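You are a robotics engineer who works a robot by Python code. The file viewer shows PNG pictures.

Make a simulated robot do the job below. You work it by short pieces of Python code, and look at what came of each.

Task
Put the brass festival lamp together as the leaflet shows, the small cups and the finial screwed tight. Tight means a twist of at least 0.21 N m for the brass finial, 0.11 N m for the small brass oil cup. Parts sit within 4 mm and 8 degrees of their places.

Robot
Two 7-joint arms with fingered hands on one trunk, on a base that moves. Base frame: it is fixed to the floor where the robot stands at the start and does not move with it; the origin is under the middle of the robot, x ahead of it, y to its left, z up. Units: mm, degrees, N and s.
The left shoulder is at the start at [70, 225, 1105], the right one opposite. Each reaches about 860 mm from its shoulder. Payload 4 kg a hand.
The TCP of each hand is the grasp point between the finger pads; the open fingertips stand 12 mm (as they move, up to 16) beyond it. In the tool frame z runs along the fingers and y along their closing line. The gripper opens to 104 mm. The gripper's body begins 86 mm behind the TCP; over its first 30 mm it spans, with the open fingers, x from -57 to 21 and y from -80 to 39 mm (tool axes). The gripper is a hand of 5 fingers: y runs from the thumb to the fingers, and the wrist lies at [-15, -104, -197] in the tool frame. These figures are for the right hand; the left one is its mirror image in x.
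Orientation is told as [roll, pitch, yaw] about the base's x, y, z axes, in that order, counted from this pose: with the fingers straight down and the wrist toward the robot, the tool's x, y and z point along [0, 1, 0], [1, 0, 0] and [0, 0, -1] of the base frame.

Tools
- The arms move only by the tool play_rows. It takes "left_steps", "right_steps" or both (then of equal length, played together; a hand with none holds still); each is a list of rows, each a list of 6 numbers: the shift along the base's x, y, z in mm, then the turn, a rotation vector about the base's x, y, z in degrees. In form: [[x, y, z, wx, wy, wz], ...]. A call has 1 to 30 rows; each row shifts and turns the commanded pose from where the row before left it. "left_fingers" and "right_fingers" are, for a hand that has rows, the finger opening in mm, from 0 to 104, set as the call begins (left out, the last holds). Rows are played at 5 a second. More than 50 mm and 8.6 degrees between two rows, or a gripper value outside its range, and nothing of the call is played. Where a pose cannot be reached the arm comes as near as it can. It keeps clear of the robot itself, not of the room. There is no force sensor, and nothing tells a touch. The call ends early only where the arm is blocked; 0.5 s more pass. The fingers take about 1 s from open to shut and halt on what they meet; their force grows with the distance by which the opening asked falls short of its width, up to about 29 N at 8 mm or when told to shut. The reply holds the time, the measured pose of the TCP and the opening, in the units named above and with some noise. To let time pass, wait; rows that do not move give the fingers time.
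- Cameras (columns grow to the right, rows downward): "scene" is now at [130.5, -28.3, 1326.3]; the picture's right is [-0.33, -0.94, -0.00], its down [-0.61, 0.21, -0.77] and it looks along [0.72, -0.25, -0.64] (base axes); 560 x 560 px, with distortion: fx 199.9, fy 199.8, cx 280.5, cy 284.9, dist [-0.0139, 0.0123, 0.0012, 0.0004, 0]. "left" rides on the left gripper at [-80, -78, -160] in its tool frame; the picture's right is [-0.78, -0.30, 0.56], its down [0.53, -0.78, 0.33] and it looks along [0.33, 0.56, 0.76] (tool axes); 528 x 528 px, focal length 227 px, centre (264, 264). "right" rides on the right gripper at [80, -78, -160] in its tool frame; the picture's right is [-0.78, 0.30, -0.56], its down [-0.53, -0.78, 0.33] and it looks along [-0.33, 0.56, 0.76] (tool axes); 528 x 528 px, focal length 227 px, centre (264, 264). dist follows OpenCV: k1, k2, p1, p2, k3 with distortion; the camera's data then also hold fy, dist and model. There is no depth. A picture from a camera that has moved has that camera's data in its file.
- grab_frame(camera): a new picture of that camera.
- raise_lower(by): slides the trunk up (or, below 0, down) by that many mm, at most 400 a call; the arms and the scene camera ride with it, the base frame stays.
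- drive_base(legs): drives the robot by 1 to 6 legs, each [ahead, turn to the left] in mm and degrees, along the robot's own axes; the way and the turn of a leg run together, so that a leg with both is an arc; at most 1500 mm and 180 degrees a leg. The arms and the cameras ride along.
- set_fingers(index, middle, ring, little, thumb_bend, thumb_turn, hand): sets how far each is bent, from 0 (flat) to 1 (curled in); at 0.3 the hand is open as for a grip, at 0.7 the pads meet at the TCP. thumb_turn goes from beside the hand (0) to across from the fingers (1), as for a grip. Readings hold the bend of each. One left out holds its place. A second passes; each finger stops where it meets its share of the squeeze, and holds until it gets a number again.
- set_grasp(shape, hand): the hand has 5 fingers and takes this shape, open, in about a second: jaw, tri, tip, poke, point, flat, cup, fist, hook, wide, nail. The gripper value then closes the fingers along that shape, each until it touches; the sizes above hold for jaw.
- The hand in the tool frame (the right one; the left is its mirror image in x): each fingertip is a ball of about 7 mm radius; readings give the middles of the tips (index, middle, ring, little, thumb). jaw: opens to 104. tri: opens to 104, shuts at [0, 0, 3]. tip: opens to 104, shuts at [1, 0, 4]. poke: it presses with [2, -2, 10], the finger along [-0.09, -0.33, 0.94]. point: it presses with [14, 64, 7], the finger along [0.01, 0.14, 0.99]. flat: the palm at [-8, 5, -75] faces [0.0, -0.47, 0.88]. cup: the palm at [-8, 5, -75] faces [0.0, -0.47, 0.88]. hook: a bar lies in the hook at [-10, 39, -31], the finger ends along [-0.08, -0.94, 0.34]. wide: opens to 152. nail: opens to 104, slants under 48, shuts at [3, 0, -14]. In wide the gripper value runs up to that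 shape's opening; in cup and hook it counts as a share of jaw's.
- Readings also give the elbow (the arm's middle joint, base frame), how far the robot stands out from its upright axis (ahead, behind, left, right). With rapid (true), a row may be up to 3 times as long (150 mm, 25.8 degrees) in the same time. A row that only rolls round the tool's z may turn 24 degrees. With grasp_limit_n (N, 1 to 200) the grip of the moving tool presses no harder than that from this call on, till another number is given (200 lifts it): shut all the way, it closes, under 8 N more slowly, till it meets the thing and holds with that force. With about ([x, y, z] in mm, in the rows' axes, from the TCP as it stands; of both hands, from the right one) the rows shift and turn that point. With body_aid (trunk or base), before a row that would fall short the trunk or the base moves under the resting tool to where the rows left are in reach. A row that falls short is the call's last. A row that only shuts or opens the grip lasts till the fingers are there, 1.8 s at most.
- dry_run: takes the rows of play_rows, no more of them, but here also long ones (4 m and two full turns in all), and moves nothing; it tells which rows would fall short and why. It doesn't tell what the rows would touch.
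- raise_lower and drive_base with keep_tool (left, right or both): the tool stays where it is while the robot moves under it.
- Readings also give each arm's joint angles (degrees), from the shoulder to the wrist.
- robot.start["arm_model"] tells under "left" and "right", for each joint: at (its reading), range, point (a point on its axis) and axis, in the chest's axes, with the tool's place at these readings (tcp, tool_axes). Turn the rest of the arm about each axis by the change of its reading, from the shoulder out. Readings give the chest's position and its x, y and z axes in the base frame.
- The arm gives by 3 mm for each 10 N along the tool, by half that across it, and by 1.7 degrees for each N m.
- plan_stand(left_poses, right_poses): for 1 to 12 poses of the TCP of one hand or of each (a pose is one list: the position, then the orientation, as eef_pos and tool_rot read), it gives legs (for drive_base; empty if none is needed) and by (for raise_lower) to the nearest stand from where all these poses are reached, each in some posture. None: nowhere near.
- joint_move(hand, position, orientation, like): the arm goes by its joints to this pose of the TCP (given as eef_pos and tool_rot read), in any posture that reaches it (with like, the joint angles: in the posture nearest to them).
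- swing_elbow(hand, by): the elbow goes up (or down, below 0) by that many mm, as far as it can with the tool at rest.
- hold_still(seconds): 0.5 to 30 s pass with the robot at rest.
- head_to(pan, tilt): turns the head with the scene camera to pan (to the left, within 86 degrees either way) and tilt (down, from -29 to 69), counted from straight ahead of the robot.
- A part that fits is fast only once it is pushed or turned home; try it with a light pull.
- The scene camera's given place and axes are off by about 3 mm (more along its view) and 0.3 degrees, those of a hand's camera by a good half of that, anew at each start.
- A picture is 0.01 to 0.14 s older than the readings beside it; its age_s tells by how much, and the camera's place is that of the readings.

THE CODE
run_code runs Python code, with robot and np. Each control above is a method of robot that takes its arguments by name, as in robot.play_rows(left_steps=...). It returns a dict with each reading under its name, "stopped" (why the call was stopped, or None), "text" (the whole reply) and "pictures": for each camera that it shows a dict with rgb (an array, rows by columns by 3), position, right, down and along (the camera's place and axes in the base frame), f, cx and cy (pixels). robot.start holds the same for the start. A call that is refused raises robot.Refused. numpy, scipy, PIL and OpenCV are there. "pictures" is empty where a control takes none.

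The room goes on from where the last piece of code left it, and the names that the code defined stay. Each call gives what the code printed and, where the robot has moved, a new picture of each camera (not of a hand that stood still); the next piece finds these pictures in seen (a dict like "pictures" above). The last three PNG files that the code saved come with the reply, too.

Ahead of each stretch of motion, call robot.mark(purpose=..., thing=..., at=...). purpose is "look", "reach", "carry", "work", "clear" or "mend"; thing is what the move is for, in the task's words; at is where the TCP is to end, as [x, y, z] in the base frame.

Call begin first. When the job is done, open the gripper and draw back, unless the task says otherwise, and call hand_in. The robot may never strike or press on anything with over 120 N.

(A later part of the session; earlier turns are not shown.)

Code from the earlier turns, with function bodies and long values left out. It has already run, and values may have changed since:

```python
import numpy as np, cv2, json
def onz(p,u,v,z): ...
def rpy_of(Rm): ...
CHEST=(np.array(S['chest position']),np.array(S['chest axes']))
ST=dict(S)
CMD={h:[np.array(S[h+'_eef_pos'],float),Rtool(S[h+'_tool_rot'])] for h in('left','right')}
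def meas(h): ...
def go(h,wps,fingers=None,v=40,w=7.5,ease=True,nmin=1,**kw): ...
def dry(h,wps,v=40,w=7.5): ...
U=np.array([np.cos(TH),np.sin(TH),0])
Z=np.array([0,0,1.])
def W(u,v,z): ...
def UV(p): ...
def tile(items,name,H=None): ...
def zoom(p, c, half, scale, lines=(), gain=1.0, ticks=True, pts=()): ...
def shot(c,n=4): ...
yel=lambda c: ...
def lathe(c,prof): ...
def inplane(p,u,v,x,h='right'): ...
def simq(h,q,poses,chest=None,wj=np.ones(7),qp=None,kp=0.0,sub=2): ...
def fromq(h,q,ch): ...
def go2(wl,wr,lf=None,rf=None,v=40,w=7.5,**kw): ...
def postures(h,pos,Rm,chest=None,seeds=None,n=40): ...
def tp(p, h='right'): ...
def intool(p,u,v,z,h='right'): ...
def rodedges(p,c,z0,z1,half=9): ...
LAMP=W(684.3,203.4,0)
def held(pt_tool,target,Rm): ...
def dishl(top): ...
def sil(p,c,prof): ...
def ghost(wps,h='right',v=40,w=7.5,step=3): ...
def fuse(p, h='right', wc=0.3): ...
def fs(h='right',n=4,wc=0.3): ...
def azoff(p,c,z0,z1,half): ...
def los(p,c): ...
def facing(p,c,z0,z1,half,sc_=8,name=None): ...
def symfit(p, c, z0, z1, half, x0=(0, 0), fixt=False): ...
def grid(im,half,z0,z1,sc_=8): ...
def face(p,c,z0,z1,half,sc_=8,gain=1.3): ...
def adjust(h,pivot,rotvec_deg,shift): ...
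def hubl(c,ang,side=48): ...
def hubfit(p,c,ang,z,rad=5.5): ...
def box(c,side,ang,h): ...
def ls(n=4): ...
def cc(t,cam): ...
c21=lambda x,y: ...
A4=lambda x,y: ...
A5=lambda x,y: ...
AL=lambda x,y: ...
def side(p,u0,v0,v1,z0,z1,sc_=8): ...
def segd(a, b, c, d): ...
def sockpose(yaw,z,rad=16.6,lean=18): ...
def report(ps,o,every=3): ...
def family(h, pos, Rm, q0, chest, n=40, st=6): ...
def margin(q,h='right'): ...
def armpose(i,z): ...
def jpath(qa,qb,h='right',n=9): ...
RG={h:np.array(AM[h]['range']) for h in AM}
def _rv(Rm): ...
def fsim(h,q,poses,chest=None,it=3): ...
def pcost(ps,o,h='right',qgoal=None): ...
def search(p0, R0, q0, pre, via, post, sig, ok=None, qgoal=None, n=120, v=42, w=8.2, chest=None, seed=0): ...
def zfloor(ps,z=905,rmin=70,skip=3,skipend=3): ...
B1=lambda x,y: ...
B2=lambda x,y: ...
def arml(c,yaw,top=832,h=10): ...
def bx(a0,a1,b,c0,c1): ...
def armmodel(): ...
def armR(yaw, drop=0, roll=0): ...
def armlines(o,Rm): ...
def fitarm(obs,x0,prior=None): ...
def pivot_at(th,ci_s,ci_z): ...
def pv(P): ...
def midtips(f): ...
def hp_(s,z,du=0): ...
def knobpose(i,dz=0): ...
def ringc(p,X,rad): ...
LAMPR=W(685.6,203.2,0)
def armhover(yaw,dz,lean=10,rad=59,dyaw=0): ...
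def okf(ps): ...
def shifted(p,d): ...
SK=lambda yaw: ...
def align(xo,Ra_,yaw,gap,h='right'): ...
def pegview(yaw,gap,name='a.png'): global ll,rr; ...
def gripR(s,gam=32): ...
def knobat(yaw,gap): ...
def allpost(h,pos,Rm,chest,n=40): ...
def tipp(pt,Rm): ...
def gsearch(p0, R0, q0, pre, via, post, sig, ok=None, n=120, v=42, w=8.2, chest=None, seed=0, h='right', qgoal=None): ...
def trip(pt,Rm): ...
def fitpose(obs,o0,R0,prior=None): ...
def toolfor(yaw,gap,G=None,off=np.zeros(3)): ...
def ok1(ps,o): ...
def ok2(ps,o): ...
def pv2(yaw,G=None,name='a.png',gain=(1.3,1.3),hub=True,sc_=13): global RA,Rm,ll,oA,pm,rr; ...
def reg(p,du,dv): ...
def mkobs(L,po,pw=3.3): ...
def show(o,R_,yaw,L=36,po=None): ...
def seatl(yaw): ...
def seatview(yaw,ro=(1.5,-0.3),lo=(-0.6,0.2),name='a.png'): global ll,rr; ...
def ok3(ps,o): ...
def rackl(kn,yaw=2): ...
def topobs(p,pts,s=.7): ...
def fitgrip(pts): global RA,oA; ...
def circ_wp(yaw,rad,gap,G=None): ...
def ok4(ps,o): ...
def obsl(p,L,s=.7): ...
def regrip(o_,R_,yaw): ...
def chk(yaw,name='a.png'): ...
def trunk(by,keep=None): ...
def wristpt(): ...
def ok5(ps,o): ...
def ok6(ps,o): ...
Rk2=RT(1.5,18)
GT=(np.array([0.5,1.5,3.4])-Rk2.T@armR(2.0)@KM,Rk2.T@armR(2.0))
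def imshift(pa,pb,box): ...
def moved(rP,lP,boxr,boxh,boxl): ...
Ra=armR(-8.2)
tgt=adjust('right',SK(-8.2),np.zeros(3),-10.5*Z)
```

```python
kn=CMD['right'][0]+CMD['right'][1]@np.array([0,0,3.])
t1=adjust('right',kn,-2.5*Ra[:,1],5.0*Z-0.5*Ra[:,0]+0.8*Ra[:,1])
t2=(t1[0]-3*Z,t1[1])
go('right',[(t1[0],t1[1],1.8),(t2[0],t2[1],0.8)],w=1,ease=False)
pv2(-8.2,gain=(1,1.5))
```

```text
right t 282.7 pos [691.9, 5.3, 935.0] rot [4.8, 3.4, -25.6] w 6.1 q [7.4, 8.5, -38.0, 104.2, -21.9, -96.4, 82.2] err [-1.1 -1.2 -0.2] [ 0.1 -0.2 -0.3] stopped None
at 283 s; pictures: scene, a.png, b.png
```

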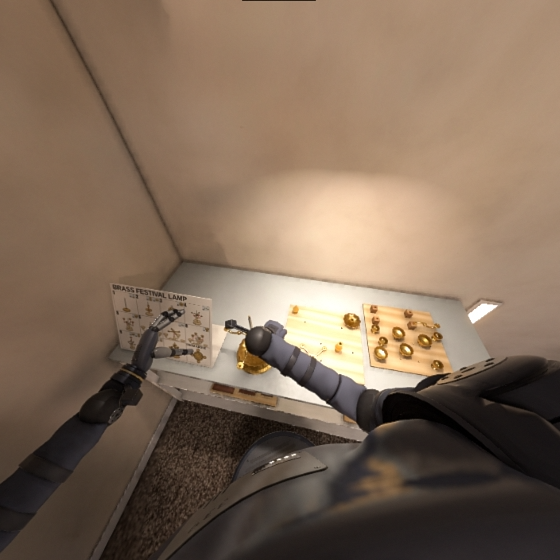

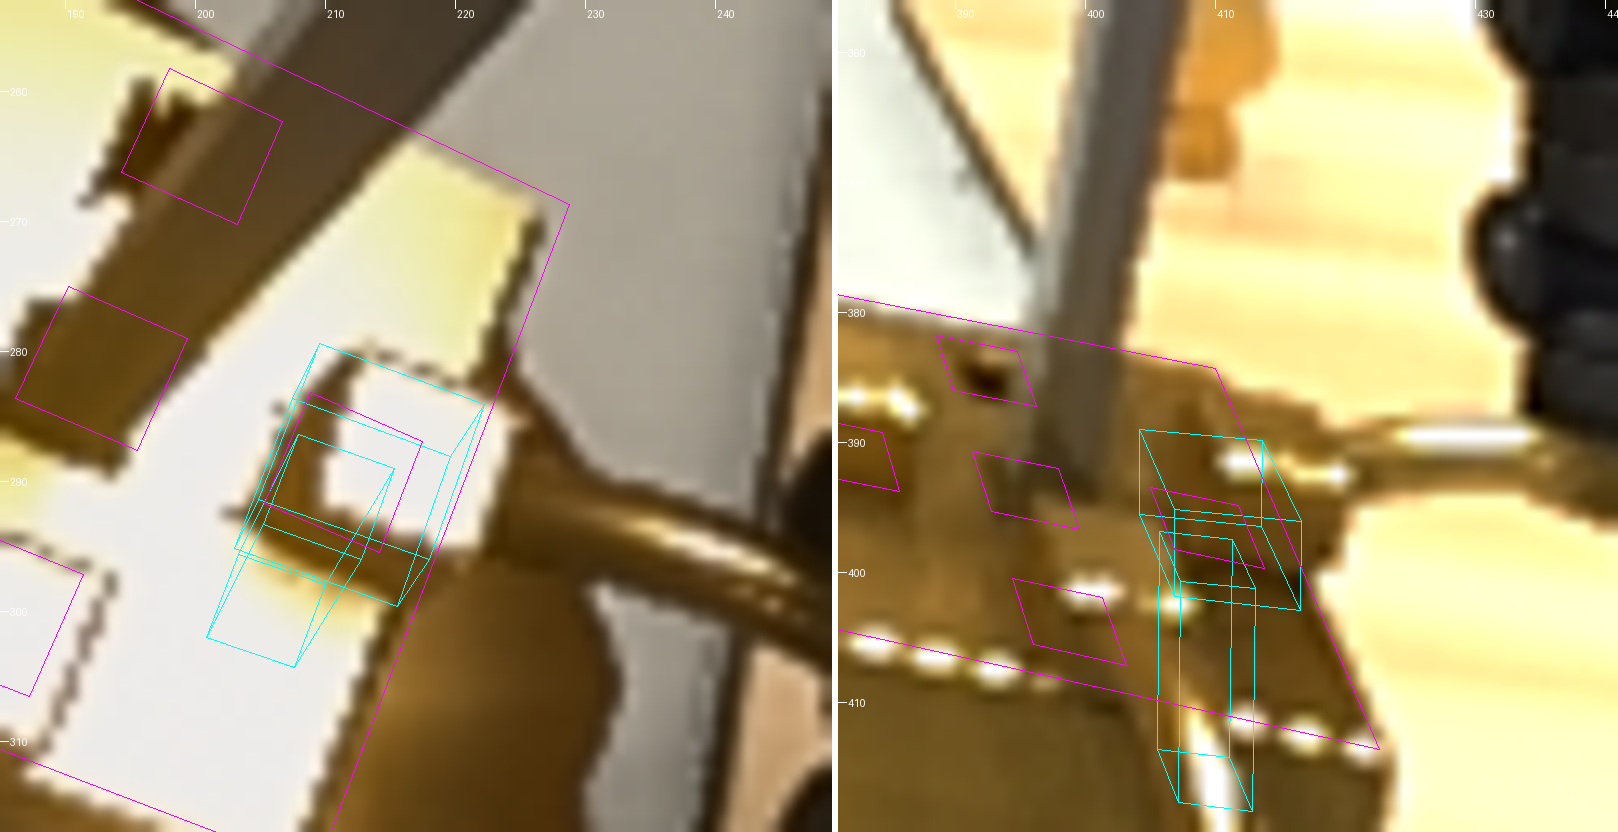

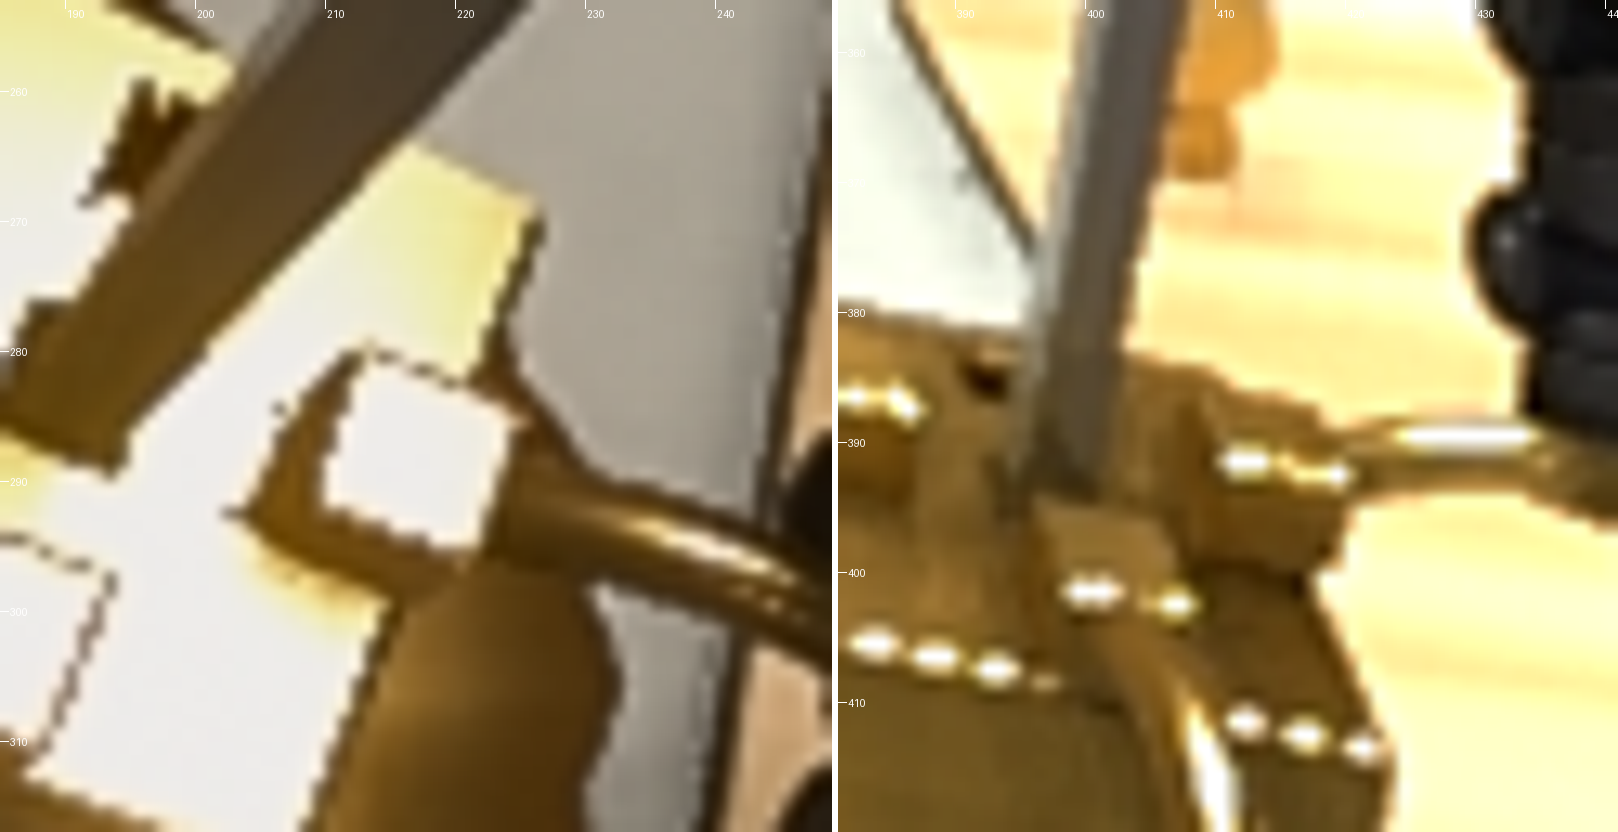

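```python
kn=CMD['right'][0]+CMD['right'][1]@np.array([0,0,3.])
t1=adjust('right',kn,-0.7*Ra[:,1],-2.5*Z)
go('right',[t1],v=0.8,w=1,nmin=3)
pv2(-8.2,gain=(1,1.5))
```

```text
right t 283.9 pos [692.5, 5.4, 933.8] rot [4.3, 3.6, -25.6] w 6.1 q [7.6, 8.2, -38.0, 103.5, -21.9, -96.8, 82.0] err [-0.5 -1.2  1.1] [ 0.4  0.  -0.2] stopped None
at 284 s; pictures: scene, a.png, b.png
```

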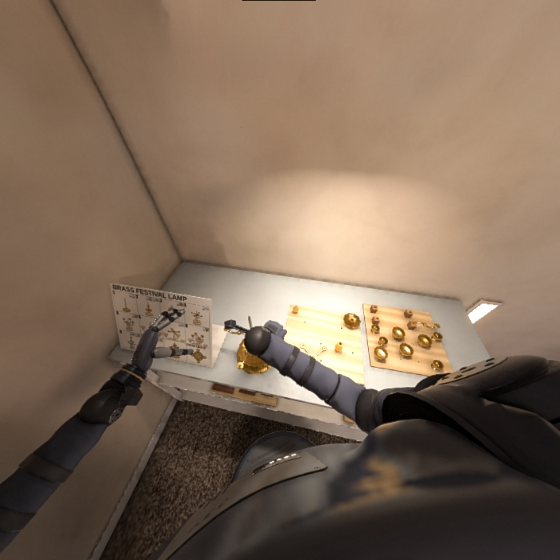

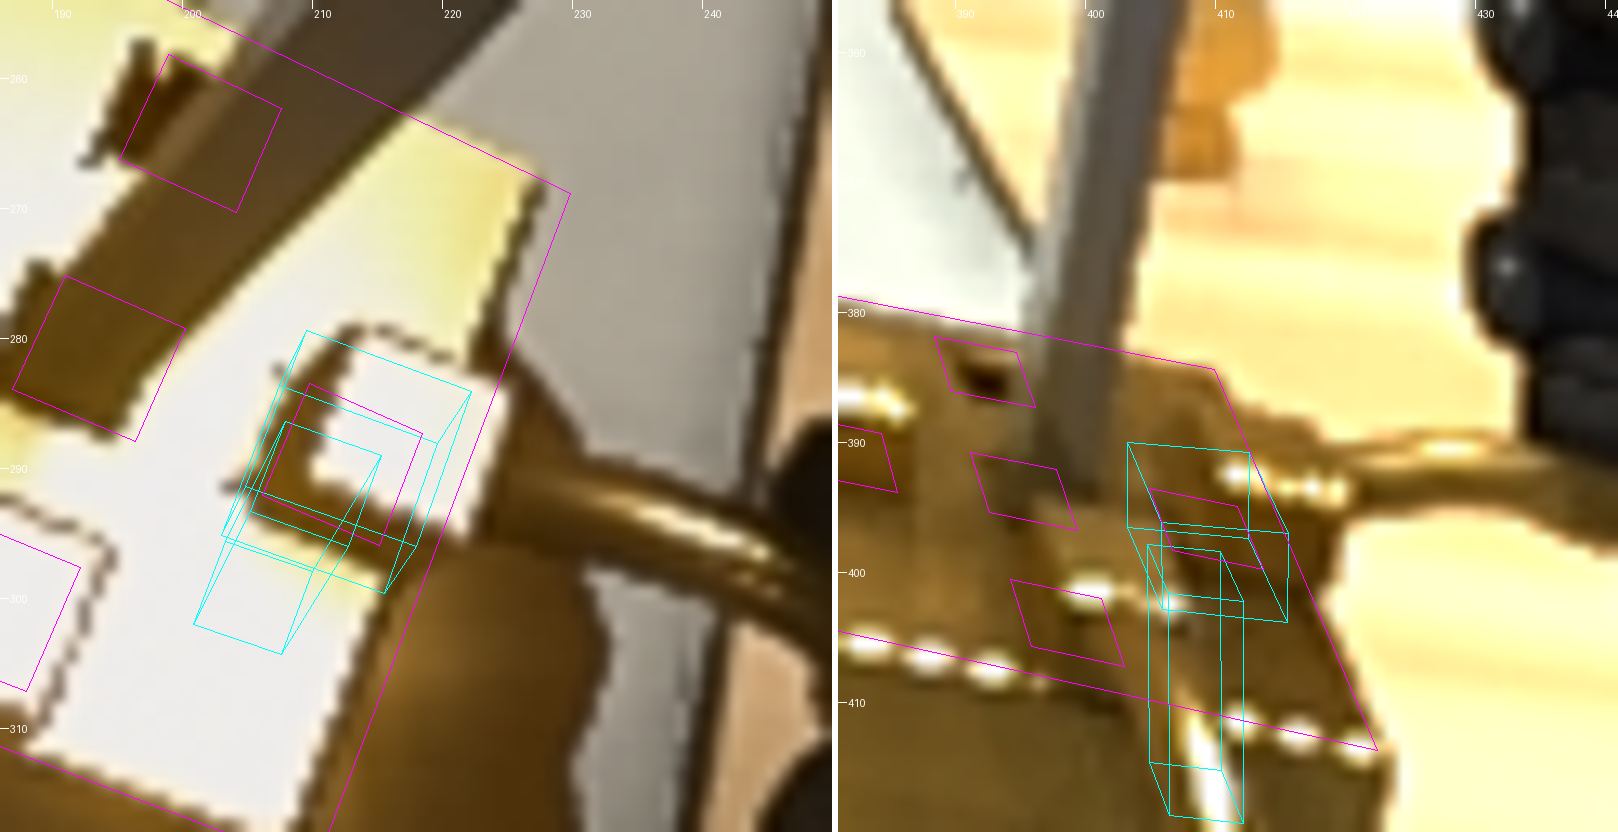

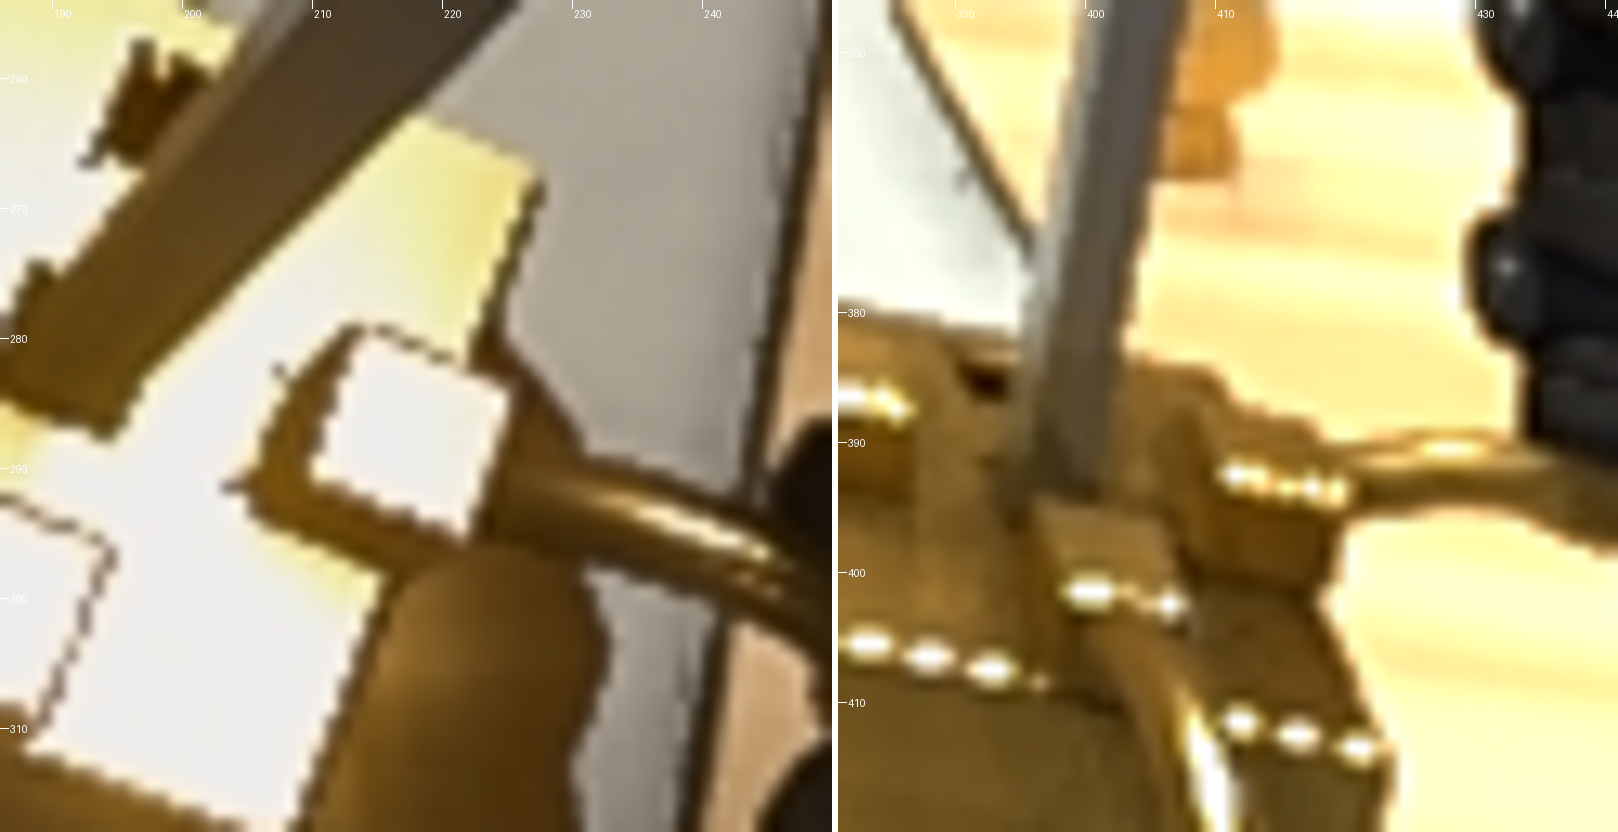

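```python
print(RG['right'],CHEST, UV(CHEST[0]))
print('GT',GT[0],rpy_of(GT[1]) if False else GT[1]);print('Rk2',rpy_of(Rk2))
kn4=W(941,-506,829);pk=kn4-Rk2@np.array([0,1,3.3])
def ch(z): return (np.r_[CHEST[0][:2],z],CHEST[1])
for z in (1150,1200,1250):
    print('z',z)
    for q,pts in allpost('right',pk,Rk2,ch(z),20): print('  rack',q.round(),pts[3].round())
pf,Rf=toolfor(81.8,5,GT);print(UV(pf),rpy_of(Rf))
for z in (1200,1250,1300,1400):
    print('z',z)
    for q,pts in allpost('right',pf,Rf,ch(z),20): print('  far',q.round(),pts[3].round(),pts[5].round())
```

```text
[[ -66.  170.]
 [ -23.  147.]
 [-147.  147.]
 [   2.  144.]
 [-164.  164.]
 [-115.  115.]
 [-172.  172.]] (array([ 233.7,  -49.4, 1401.6]), array([[ 0.9,  0.4, -0. ],
       [-0.4,  0.9,  0. ],
       [ 0. ,  0. ,  1. ]])) [ 238.9   -0.6 1401.6]
GT [39.9  1.1 12.3] [[-1.   0.   0.3]
 [ 0.   1.   0. ]
 [-0.3  0.  -1. ]]
Rk2 [ 18.    0.  -10.3]
z 1150
  rack [ 19.  57.  70.  39.  35. -83. -42.] [ 625. -359.  996.]
  rack [  1.  61.  54.  39.  66. -75. -35.] [ 592. -395. 1007.]
  rack [  -5.   64.   49.   39. -105.   71.  146.] [ 584. -406. 1017.]
  rack [ 49.  55.  97.  39. -14. -87. -60.] [ 680. -318. 1033.]
  rack [-35.  77.  28.  39. 127. -54. -37.] [ 574. -437. 1086.]
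  rack [ 73.  59. 119.  39. -54. -78. -72.] [ 699. -319. 1096.]
  rack [-60.  85.  28.  39. -22.  49. 134.] [ 588. -435. 1124.]
  rack [ 29.  92. -79.  39.   0.  47. 125.] [ 604. -426. 1144.]
  rack [  3.  92. -56.  39.   4.  47. 124.] [ 607. -424. 1147.]
  rack [-59. 102. -27.  39.  46.  52. 110.] [ 645. -393. 1165.]
z 1200
  rack [ 21.  57.  72.  29.  34. -76. -49.] [ 627. -359. 1048.]
  rack [   4.   62.   46.   29. -107.   68.  138.] [ 599. -390. 1059.]
  rack [  4.  62.  46.  29.  73. -68. -42.] [ 600. -390. 1059.]
  rack [ 41.  56. 103.  29. -11. -79. -61.] [ 663. -334. 1071.]
  rack [ 60.  61. 132.  29. -53. -72. -71.] [ 680. -337. 1115.]
  rack [ -8.  79. -19.  29. -27.  51. 130.] [ 601. -419. 1128.]
  rack [ 16.  83. -66.  29.   1.  49. 122.] [ 615. -413. 1147.]
  rack [ 39.  83. -99.  29.  14.  50. 118.] [ 623. -408. 1154.]
z 1250
[744.1 193.2 964.4] [18.  -0.  69.5]
z 1200
  far [  36.    4.   -2.   98.   46. -111.  -17.] [609. -58. 946.] [ 803.   79. 1147.]
  far [ 65.  46. -64.  98.  91. -62.   1.] [ 728. -220. 1104.] [ 803.   79. 1147.]
  far [ 104.   45. -119.   98.  123.  -35.  -10.] [ 741. -208. 1249.] [ 803.   79. 1147.]
  far [ 113.   40. -133.   98.  -40.   28.  159.] [ 735. -189. 1290.] [ 803.   79. 1147.]
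z 1250
  far [  31.    3.   -1.   96.   44. -106.  -23.] [587. -68. 978.] [ 803.   79. 1147.]
  far [  36.   25.  -24.   96. -115.   86.  171.] [ 653. -161. 1017.] [ 803.   79. 1147.]
  far [ 50.  40. -50.  96.  81. -67.  -3.] [ 703. -210. 1091.] [ 803.   79. 1147.]
  far [ 69.  47. -78.  96.  95. -51.  -2.] [ 731. -223. 1167.] [ 803.   79. 1147.]
  far [ 101.   43. -124.   96.  126.  -28.  -16.] [ 745. -193. 1286.] [ 803.   79. 1147.]
  far [ 108.   38. -135.   96.  -36.   23.  151.] [ 742. -173. 1319.] [ 803.   79. 1147.]
z 1300
  far [  27.    3.   -1.   92.   42. -100.  -28.] [ 570.  -79. 1015.] [ 803.   79. 1147.]
  far [  32.   25.  -26.   92. -116.   80.  166.] [ 640. -169. 1055.] [ 803.   79. 1147.]
  far [ 56.  44. -68.  92.  88. -53.  -6.] [ 713. -218. 1165.] [ 803.   79. 1147.]
  far [  78.   46. -100.   92.  105.  -36.   -9.] [ 740. -209. 1246.] [ 803.   79. 1147.]
  far [ 102.   36. -137.   92.  -29.   19.  142.] [ 747. -157. 1342.] [ 803.   79. 1147.]
z 1400
  far [ 22.   6.  -6.  81.  45. -84. -36.] [ 556. -105. 1103.] [ 803.   79. 1147.]
  far [  27.   23.  -29.   81. -117.   69.  155.] [ 614. -168. 1134.] [ 803.   79. 1147.]
  far [ 39.  34. -53.  81.  79. -54. -19.] [ 668. -198. 1188.] [ 803.   79. 1147.]
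  far [ 45.  38. -65.  81. -95.  47. 162.] [ 688. -202. 1214.] [ 803.   78. 1147.]
  far [ 56.  40. -82.  81.  96. -38. -18.] [ 711. -199. 1253.] [ 803.   79. 1147.]
  far [ 63.  40. -95.  81. -76.  32. 160.] [ 725. -191. 1280.] [ 803.   78. 1147.]
  far [  72.   39. -108.   81.  117.  -26.  -25.] [ 736. -177. 1311.] [ 803.   79. 1147.]
  far [  86.   32. -133.   81.  -18.   16.  125.] [ 747. -135. 1367.] [ 803.   79. 1147.]
  far [  91.   27. -145.   81. -163.  -16.  -83.] [ 746. -105. 1391.] [ 803.   78. 1147.]
at 284 s; pictures: none, as the robot has not moved
```

```python
p1=CMD['right'][0]+62*Z+12*Ra[:,0];R1=CMD['right'][1]
ps,o=ghost([(CMD['right'][0]+20*Z,R1),(p1,R1)]);q1=o[-1][0]
ph=pk+(207+35)*Z
fam=family('right',ph,Rk2,[4,62,46,29,73,-68,-42],CHEST)
for q,pts in sorted(fam,key=lambda x:x[0][2])[::4]:print(q.round(),pts[3].round())
qh=min(fam,key=lambda x:abs(x[0][2]-40))[0];print(qh)
jpath(q1,qh)
```

```text
rows 2 maxerr 0.0 margin [ 74.6  31.2 109.3  30.3 142.3   8.2  92.7] min|J6| 102.0 elbow zmin 1079 end [   9.1    8.4  -36.6  113.7  -21.6 -106.8   76.2] [ 496.  -145.8 1080.2]
[-46.  84.  14.  37. 158. -49. -47.] [ 590. -433. 1368.]
[-36.  79.  19.  37. 138. -51. -41.] [ 580. -435. 1346.]
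[-27.  74.  27.  37. 119. -56. -37.] [ 575. -432. 1322.]
[-17.  69.  36.  37. 100. -62. -35.] [ 575. -424. 1297.]
[ -8.  65.  45.  37.  82. -68. -34.] [ 582. -410. 1274.]
[  3.  61.  54.  37.  64. -74. -36.] [ 595. -392. 1256.]
[ 13.  58.  64.  37.  46. -79. -40.] [ 612. -371. 1247.]
[ 23.  56.  74.  37.  29. -83. -45.] [ 633. -352. 1248.]
[ 34.  55.  85.  37.  11. -86. -51.] [ 654. -335. 1257.]
[ 44.  55.  95.  37.  -7. -86. -58.] [ 672. -323. 1275.]
[ 54.  56. 105.  37. -25. -84. -64.] [ 686. -317. 1298.]
[ 65.  58. 115.  37. -43. -80. -69.] [ 695. -318. 1325.]
[ 75.  61. 125.  37. -61. -75. -73.] [ 696. -325. 1353.]
[ 85.  65. 135.  37. -79. -69. -76.] [ 690. -339. 1377.]
[ 95.  69. 144.  37. -97. -63. -76.] [ 679. -357. 1395.]
[-12.5  67.1  40.1  37.2  91.3 -64.7 -34.2]
[675. 136. 995.] [  4.   3. -25.] elb [ 496. -146. 1080.] wr [ 579.  130. 1196.] rod 68
[702.  53. 916.] [-10.  14. -21.] elb [ 508. -191. 1086.] wr [ 653.   79. 1133.] rod 152
[722. -43. 865.] [-16.  27. -20.] elb [ 519. -235. 1098.] wr [ 722.   -1. 1085.] rod 249
[ 741. -137.  843.] [-16.  37. -19.] elb [ 529. -277. 1116.] wr [ 779. -102. 1060.] rod 345
[ 763. -225.  845.] [ -9.  43. -16.] elb [ 539. -316. 1141.] wr [ 821. -214. 1061.] rod 435
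[ 796. -304.  869.] [  2.  41. -11.] elb [ 548. -350. 1171.] wr [ 846. -326. 1086.] rod 519
[ 839. -375.  915.] [12. 32. -7.] elb [ 558. -379. 1205.] wr [ 856. -429. 1132.] rod 599
[ 889. -443.  984.] [17. 18. -8.] elb [ 568. -401. 1244.] wr [ 851. -517. 1192.] rod 678
[ 940. -507. 1074.] [ 18.  -0. -10.] elb [ 577. -418. 1285.] wr [ 837. -585. 1257.] rod 755
at 284 s; pictures: none, as the robot has not moved
```

```python
wps=[(CMD['right'][0]+28*Z,R1,15),(CMD['right'][0]+55*Z+45*Ra[:,0],R1,30),(ph,Rk2)]
ps,o=ghost(wps,v=45);report(ps,fsim('right',ST['right_joint angles'],ps),2)
dry('right',wps,v=45);
```

```text
rows 20 maxerr 0.0 margin [12.2 30.9 97.4 13.1 49.7  9.9 90.7] min|J6| 44.0 elbow zmin 1079 end [-24.5  73.   29.1  37.2 114.3 -57.3 -36.1] [ 574.2 -430.8 1315.3]
[677. 148. 940.] yaw -14 [  8.   8. -38. 104. -22. -98.  81.] elb [ 489. -148. 1079.] fore-rod 138 cam-rod 72 e 0.1
[675. 133. 970.] yaw -14 [   8.   10.  -37.  111.  -21. -103.   79.] elb [ 492. -156. 1079.] fore-rod 162 cam-rod 88 e 0.0
[685.  72. 992.] yaw -13 [   2.   18.  -31.  123.  -16. -103.   76.] elb [ 493. -214. 1085.] fore-rod 208 cam-rod 113 e 0.0
[ 720.   -8. 1004.] yaw -11 [ -7.  31. -18. 130.  -4. -95.  73.] elb [ 494. -297. 1114.] fore-rod 271 cam-rod 172 e 0.1
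[ 755.  -88. 1015.] yaw -9 [-20.  42.   0. 131.  12. -81.  70.] elb [ 486. -373. 1165.] fore-rod 349 cam-rod 253 e 0.1
[ 790. -168. 1026.] yaw -7 [-36.  49.  21. 126.  27. -66.  63.] elb [ 468. -424. 1221.] fore-rod 435 cam-rod 340 e 0.0
[ 826. -248. 1037.] yaw -5 [-47.  52.  37. 115.  45. -53.  48.] elb [ 454. -448. 1259.] fore-rod 524 cam-rod 430 e 0.1
[ 861. -327. 1049.] yaw -3 [-53.  56.  47. 100.  67. -45.  26.] elb [ 460. -459. 1287.] fore-rod 615 cam-rod 521 e 0.1
[ 896. -407. 1060.] yaw -1 [-51.  60.  50.  80.  89. -46.  -1.] elb [ 487. -458. 1297.] fore-rod 698 cam-rod 613 e 0.1
[ 931. -487. 1071.] yaw 1 [-35.  69.  40.  49. 107. -55. -28.] elb [ 547. -441. 1305.] fore-rod 698 cam-rod 706 e 0.0
[ 940. -507. 1074.] yaw 1 [-23.  72.  30.  37. 111. -58. -36.] elb [ 574. -430. 1311.] fore-rod 684 cam-rod 730 e 0.0
every row is in reach
right fingertips at the last pose, as now bent (base frame): [[827.0, -682.0, 1073.0], [826.0, -699.0, 1067.0], [805.0, -732.0, 1128.0], [801.0, -745.0, 1129.0], [806.0, -688.0, 1071.0]]
at 284 s; pictures: scene
```

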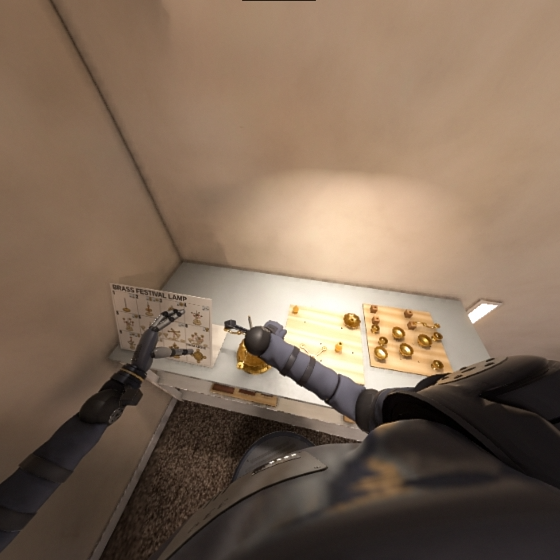

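```python
sc=shot('scene');rr=fs()
tile([zoom(sc,(485,310),40,8),zoom(rr,(488,255),40,8)],'a.png')
```

```text
at 284 s; pictures: a.png
```

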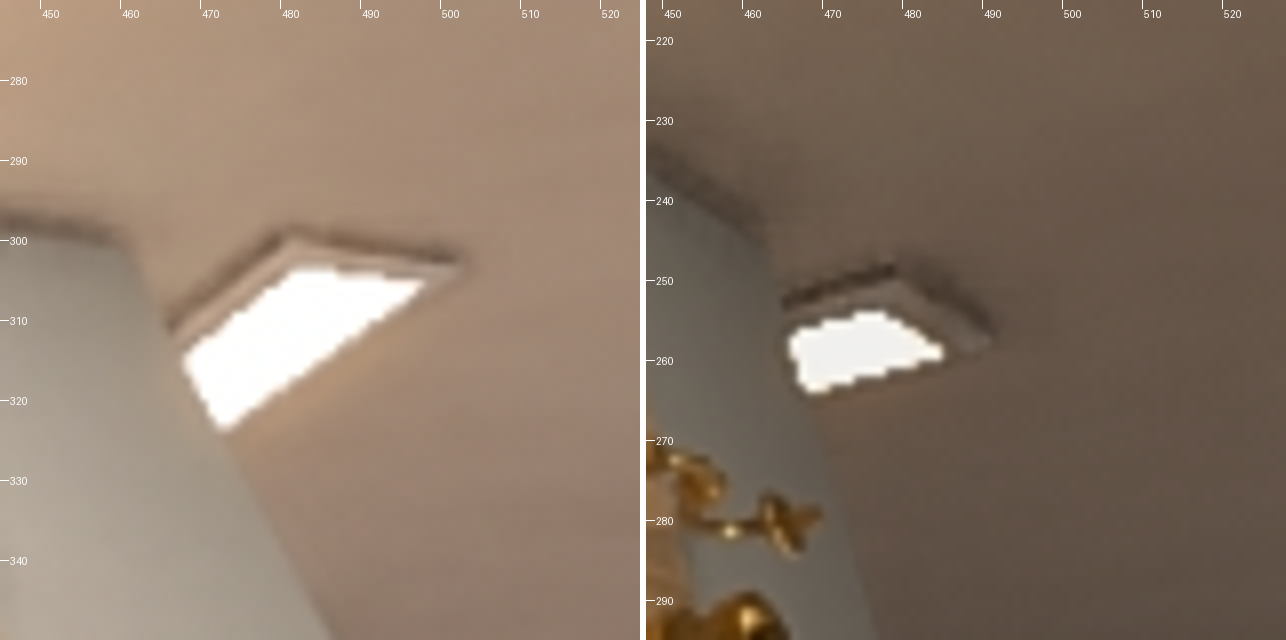

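```python
robot.mark(purpose='clear',thing='third S-arm',at=(CMD['right'][0]+28*Z).round().tolist())
go('right',[(CMD['right'][0]+1.0*Z,CMD['right'][1])],fingers=28,nmin=3)
robot.mark(purpose='reach',thing='fourth S-arm',at=pk.round().tolist())
go('right',wps,v=45)
trunk(-207,'left')
rr=fs();print(UV(rr['tool'][0]))
tile([zoom(rr,kn4,(90,70),6,gain=1.3,lines=rackl(kn4))],'a.png')
ll=shifted(shot('left'),LAMPR-LAMP);tile([zoom(ll,SK(-8.2),(110,60),6,lines=seatl(-8.2)+seatl(171.8)+seatl(261.8))],'b.png')
```

```text
right t 285.6 pos [692.5, 5.8, 933.9] rot [4.3, 3.7, -25.5] w 27.2 q [7.7, 8.2, -38.0, 103.5, -21.8, -96.8, 82.0] err [-0.5 -0.8  0.2] [ 0.4  0.1 -0.1] stopped None
right t 290.1 pos [817.8, -688.9, 1073.4] rot [18.2, -0.1, -10.4] w 27.2 q [-17.1, 69.9, 34.7, 36.9, 101.3, -61.5, -34.5] err [ 1.3 -0.3 -0.7] [ 0.2 -0.1 -0.1] stopped None
trunk 1399.0 -> 1194.6 None
right t 293.7 pos [817.3, -689.8, 867.4] rot [18.1, -0.1, -10.5] w 27.2 q [-17.7, 70.0, 34.1, 36.8, 102.4, -60.9, -34.6] err [ 0.8 -1.2  0.3] [ 0.1 -0.1 -0.2] stopped None
[ 941.  -508.   867.2]
at 294 s; pictures: scene, right, a.png, b.png
```

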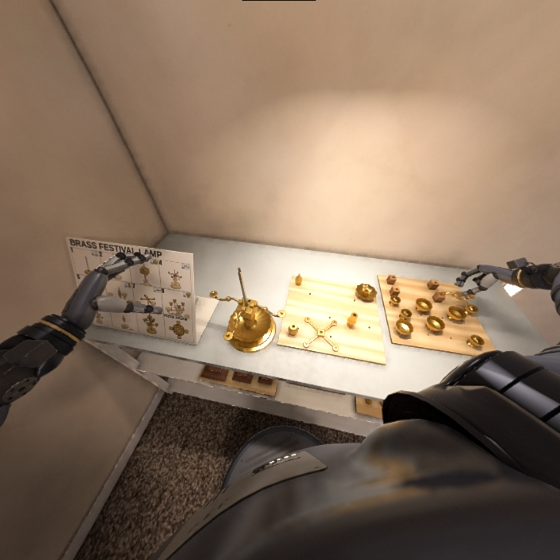

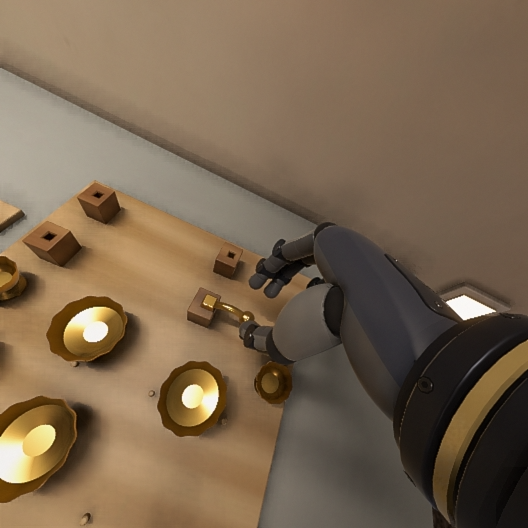

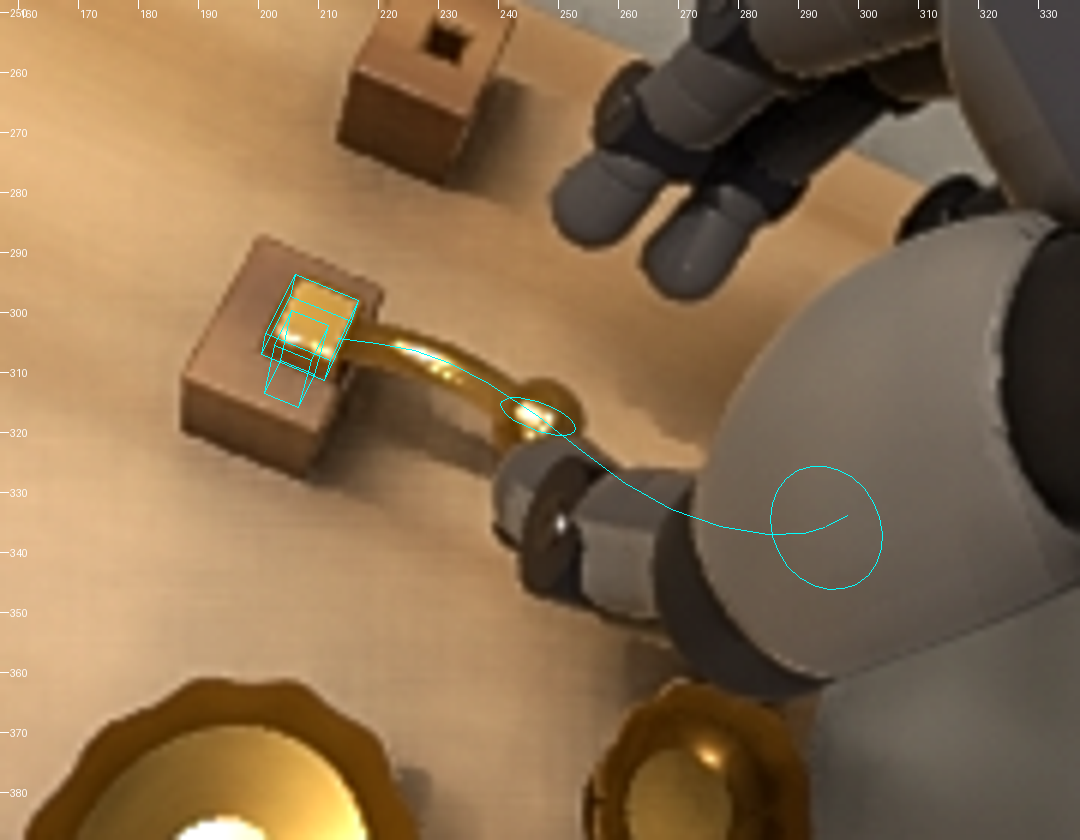

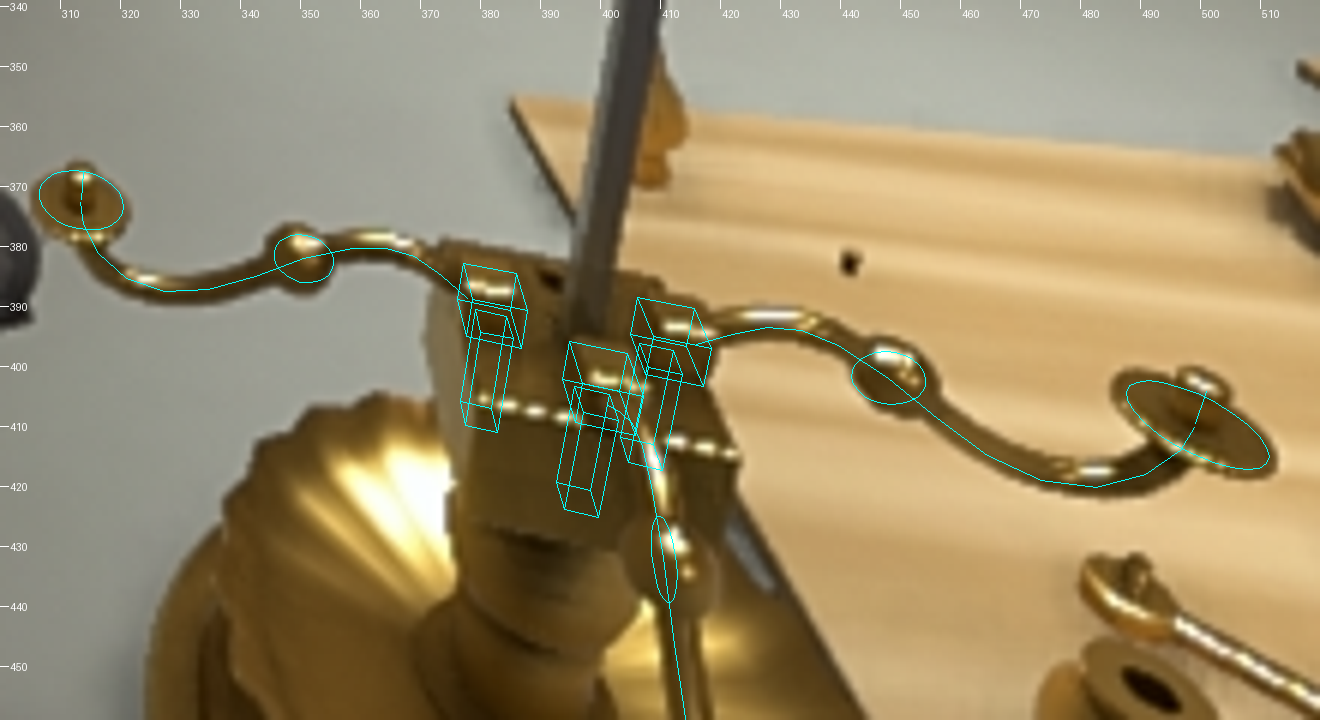

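```python
k1=onz(rr,246.8,318.2,829);h1=onz(rr,209.6,301.0,832.7);print(UV(k1),UV(h1),UV(h1-k1))
kn4=(k1+h1+armR(2)@np.array([40.2,0,-3.7]))/2;print(UV(kn4))
pk=kn4-Rk2@np.array([0,1,3.3]);lag=meas('right')[0]-CMD['right'][0]
go('right',[(pk-0.5*lag,Rk2)],v=12)
rr=fs();pm,Rm=rr['tool']
tile([zoom(rr,kn4,(70,50),8,gain=1.3,lines=rackl(kn4),pts=[pm+Rm@np.array([0,1,3.3])])],'a.png')
```

```text
[ 940.6 -506.3  829. ] [ 939.6 -466.3  832.7] [-1.  40.   3.7]
[ 940.8 -506.4  829. ]
right t 294.8 pos [816.0, -688.9, 831.2] rot [18.1, -0.1, -10.5] w 27.2 q [-7.3, 67.8, 26.7, 30.0, 101.2, -60.1, -40.4] err [ 0.2 -0.6 -0.8] [ 0.1 -0.1 -0.2] stopped None
at 295 s; pictures: scene, right, a.png
```

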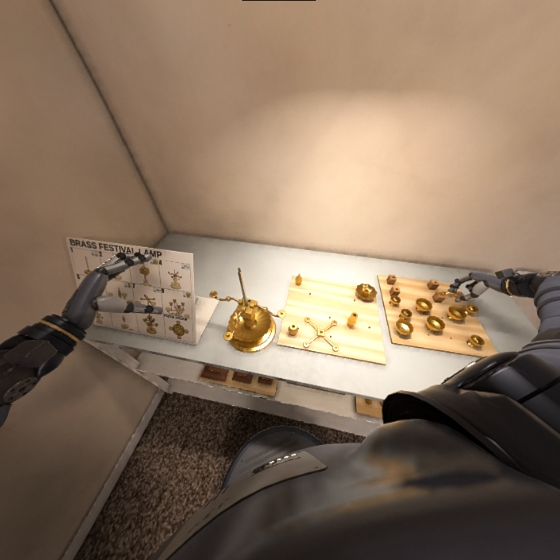

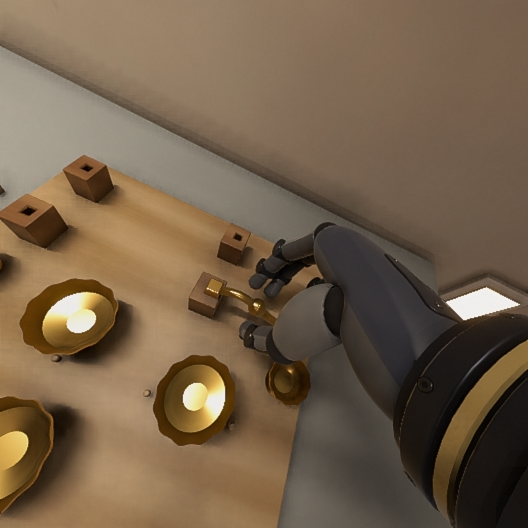

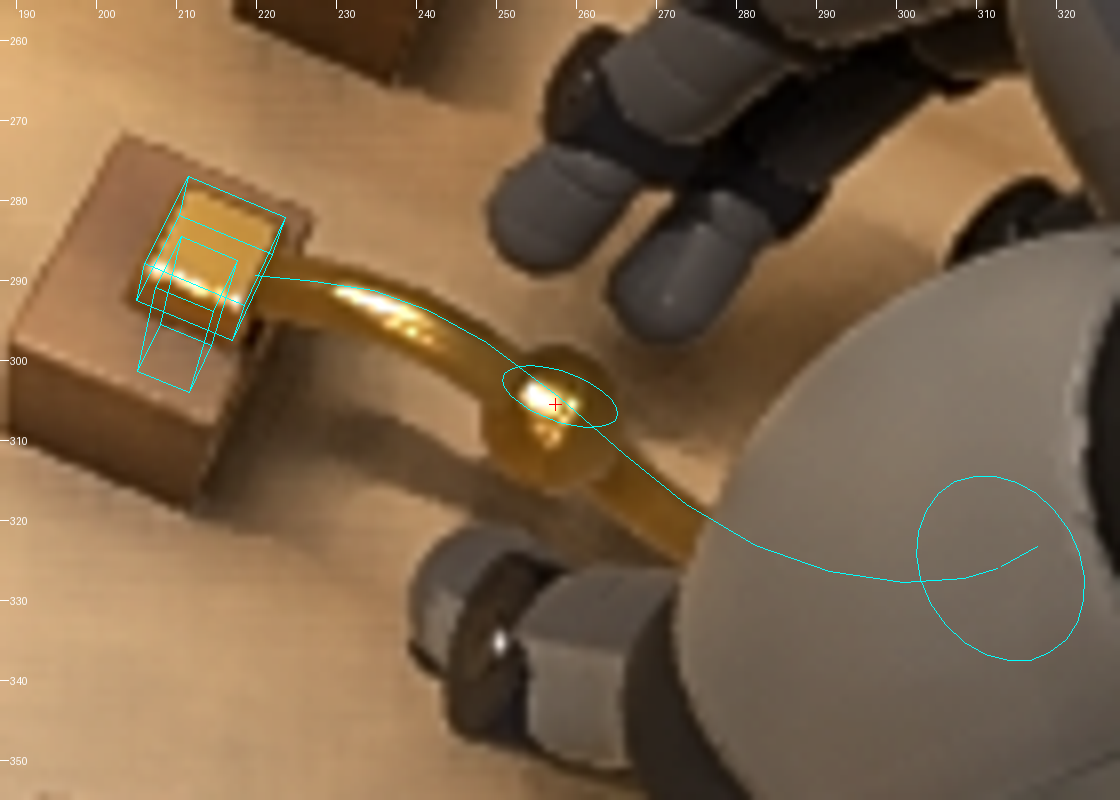

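```python
go('right',[(CMD['right'][0]-0.6*U,Rk2)],fingers=0,grasp_limit_n=10,nmin=6)
rr=fs();pm,Rm=rr['tool']
tile([zoom(rr,kn4,(70,50),8,gain=1.3,lines=rackl(kn4),pts=[pm+Rm@np.array([0,1,3.3])])],'a.png')
```

```text
right t 297.1 pos [815.6, -688.4, 831.0] rot [18.1, -0.1, -10.5] w 9.2 q [-7.7, 67.8, 26.9, 30.3, 101.2, -59.9, -40.3] err [ 0.4 -0.3 -1. ] [ 0.1 -0.1 -0.2] stopped None
at 297 s; pictures: scene, right, a.png
```

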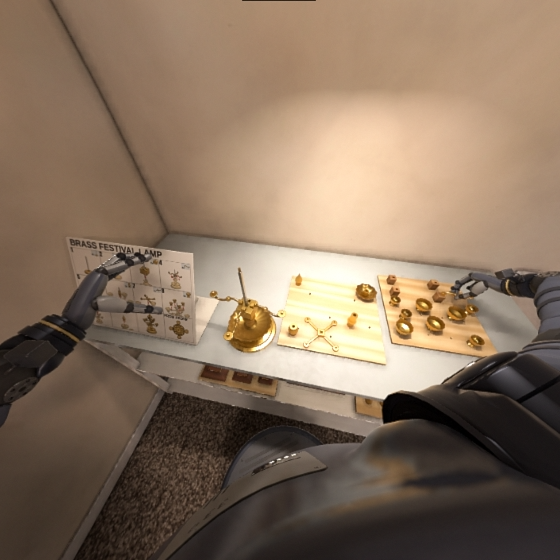

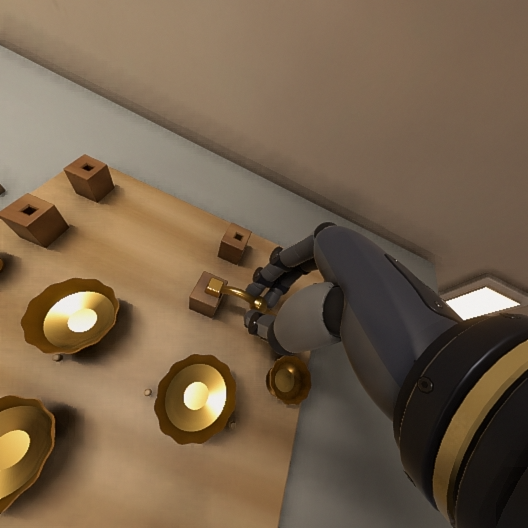

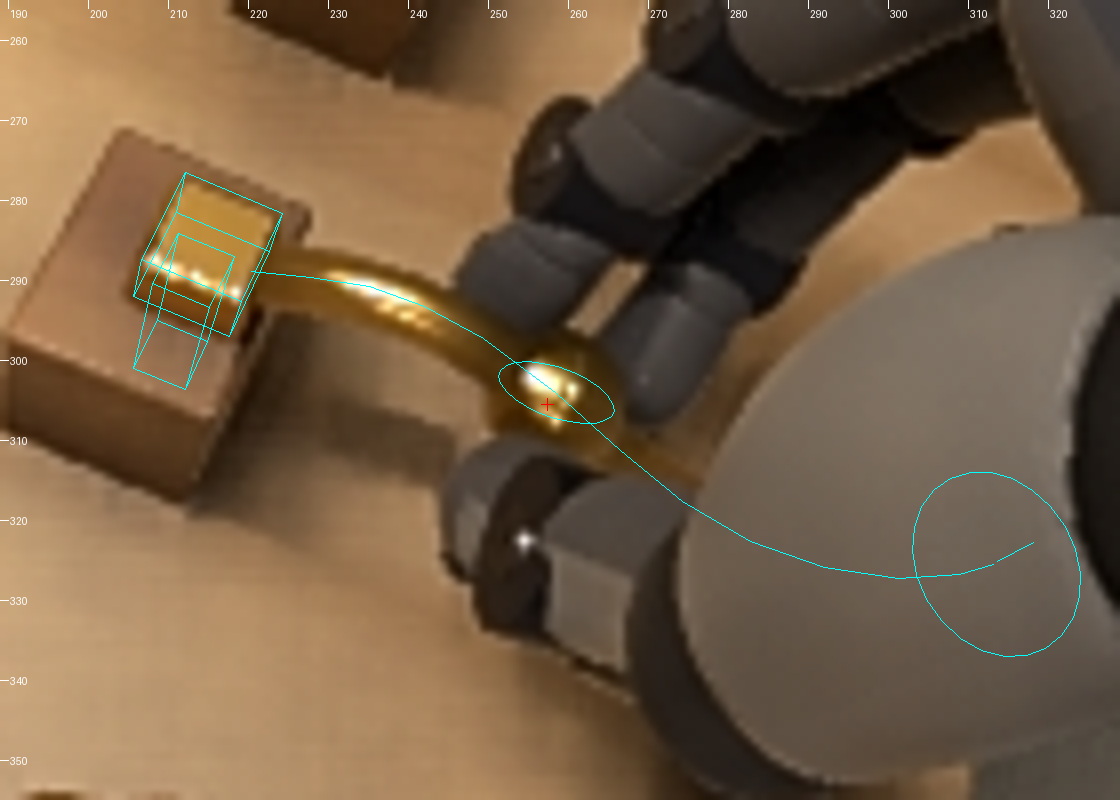

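```python
robot.mark(purpose='carry',thing='fourth S-arm',at=toolfor(81.8,-26,GT)[0].round().tolist())
trunk(140,'left')
rr=fs(n=6);pm,Rm=rr['tool']
tile([zoom(rr,(232,298),(45,28),14,gain=1.1,lines=armlines(pm+Rm@GT[0],Rm@GT[1])[:12]),],'a.png')
tile([zoom(rr,(232,298),(45,28),14,gain=1.1)],'b.png')
```

```text
trunk 1194.5 -> 1333.9 None
right t 299.6 pos [816.9, -689.6, 970.9] rot [18.0, -0.1, -10.6] w 7.2 q [-7.9, 68.2, 26.0, 30.1, 102.4, -59.7, -40.4] err [ 1.7 -1.5 -1.1] [-0.  -0.1 -0.3] stopped None
at 300 s; pictures: scene, right, a.png, b.png
```

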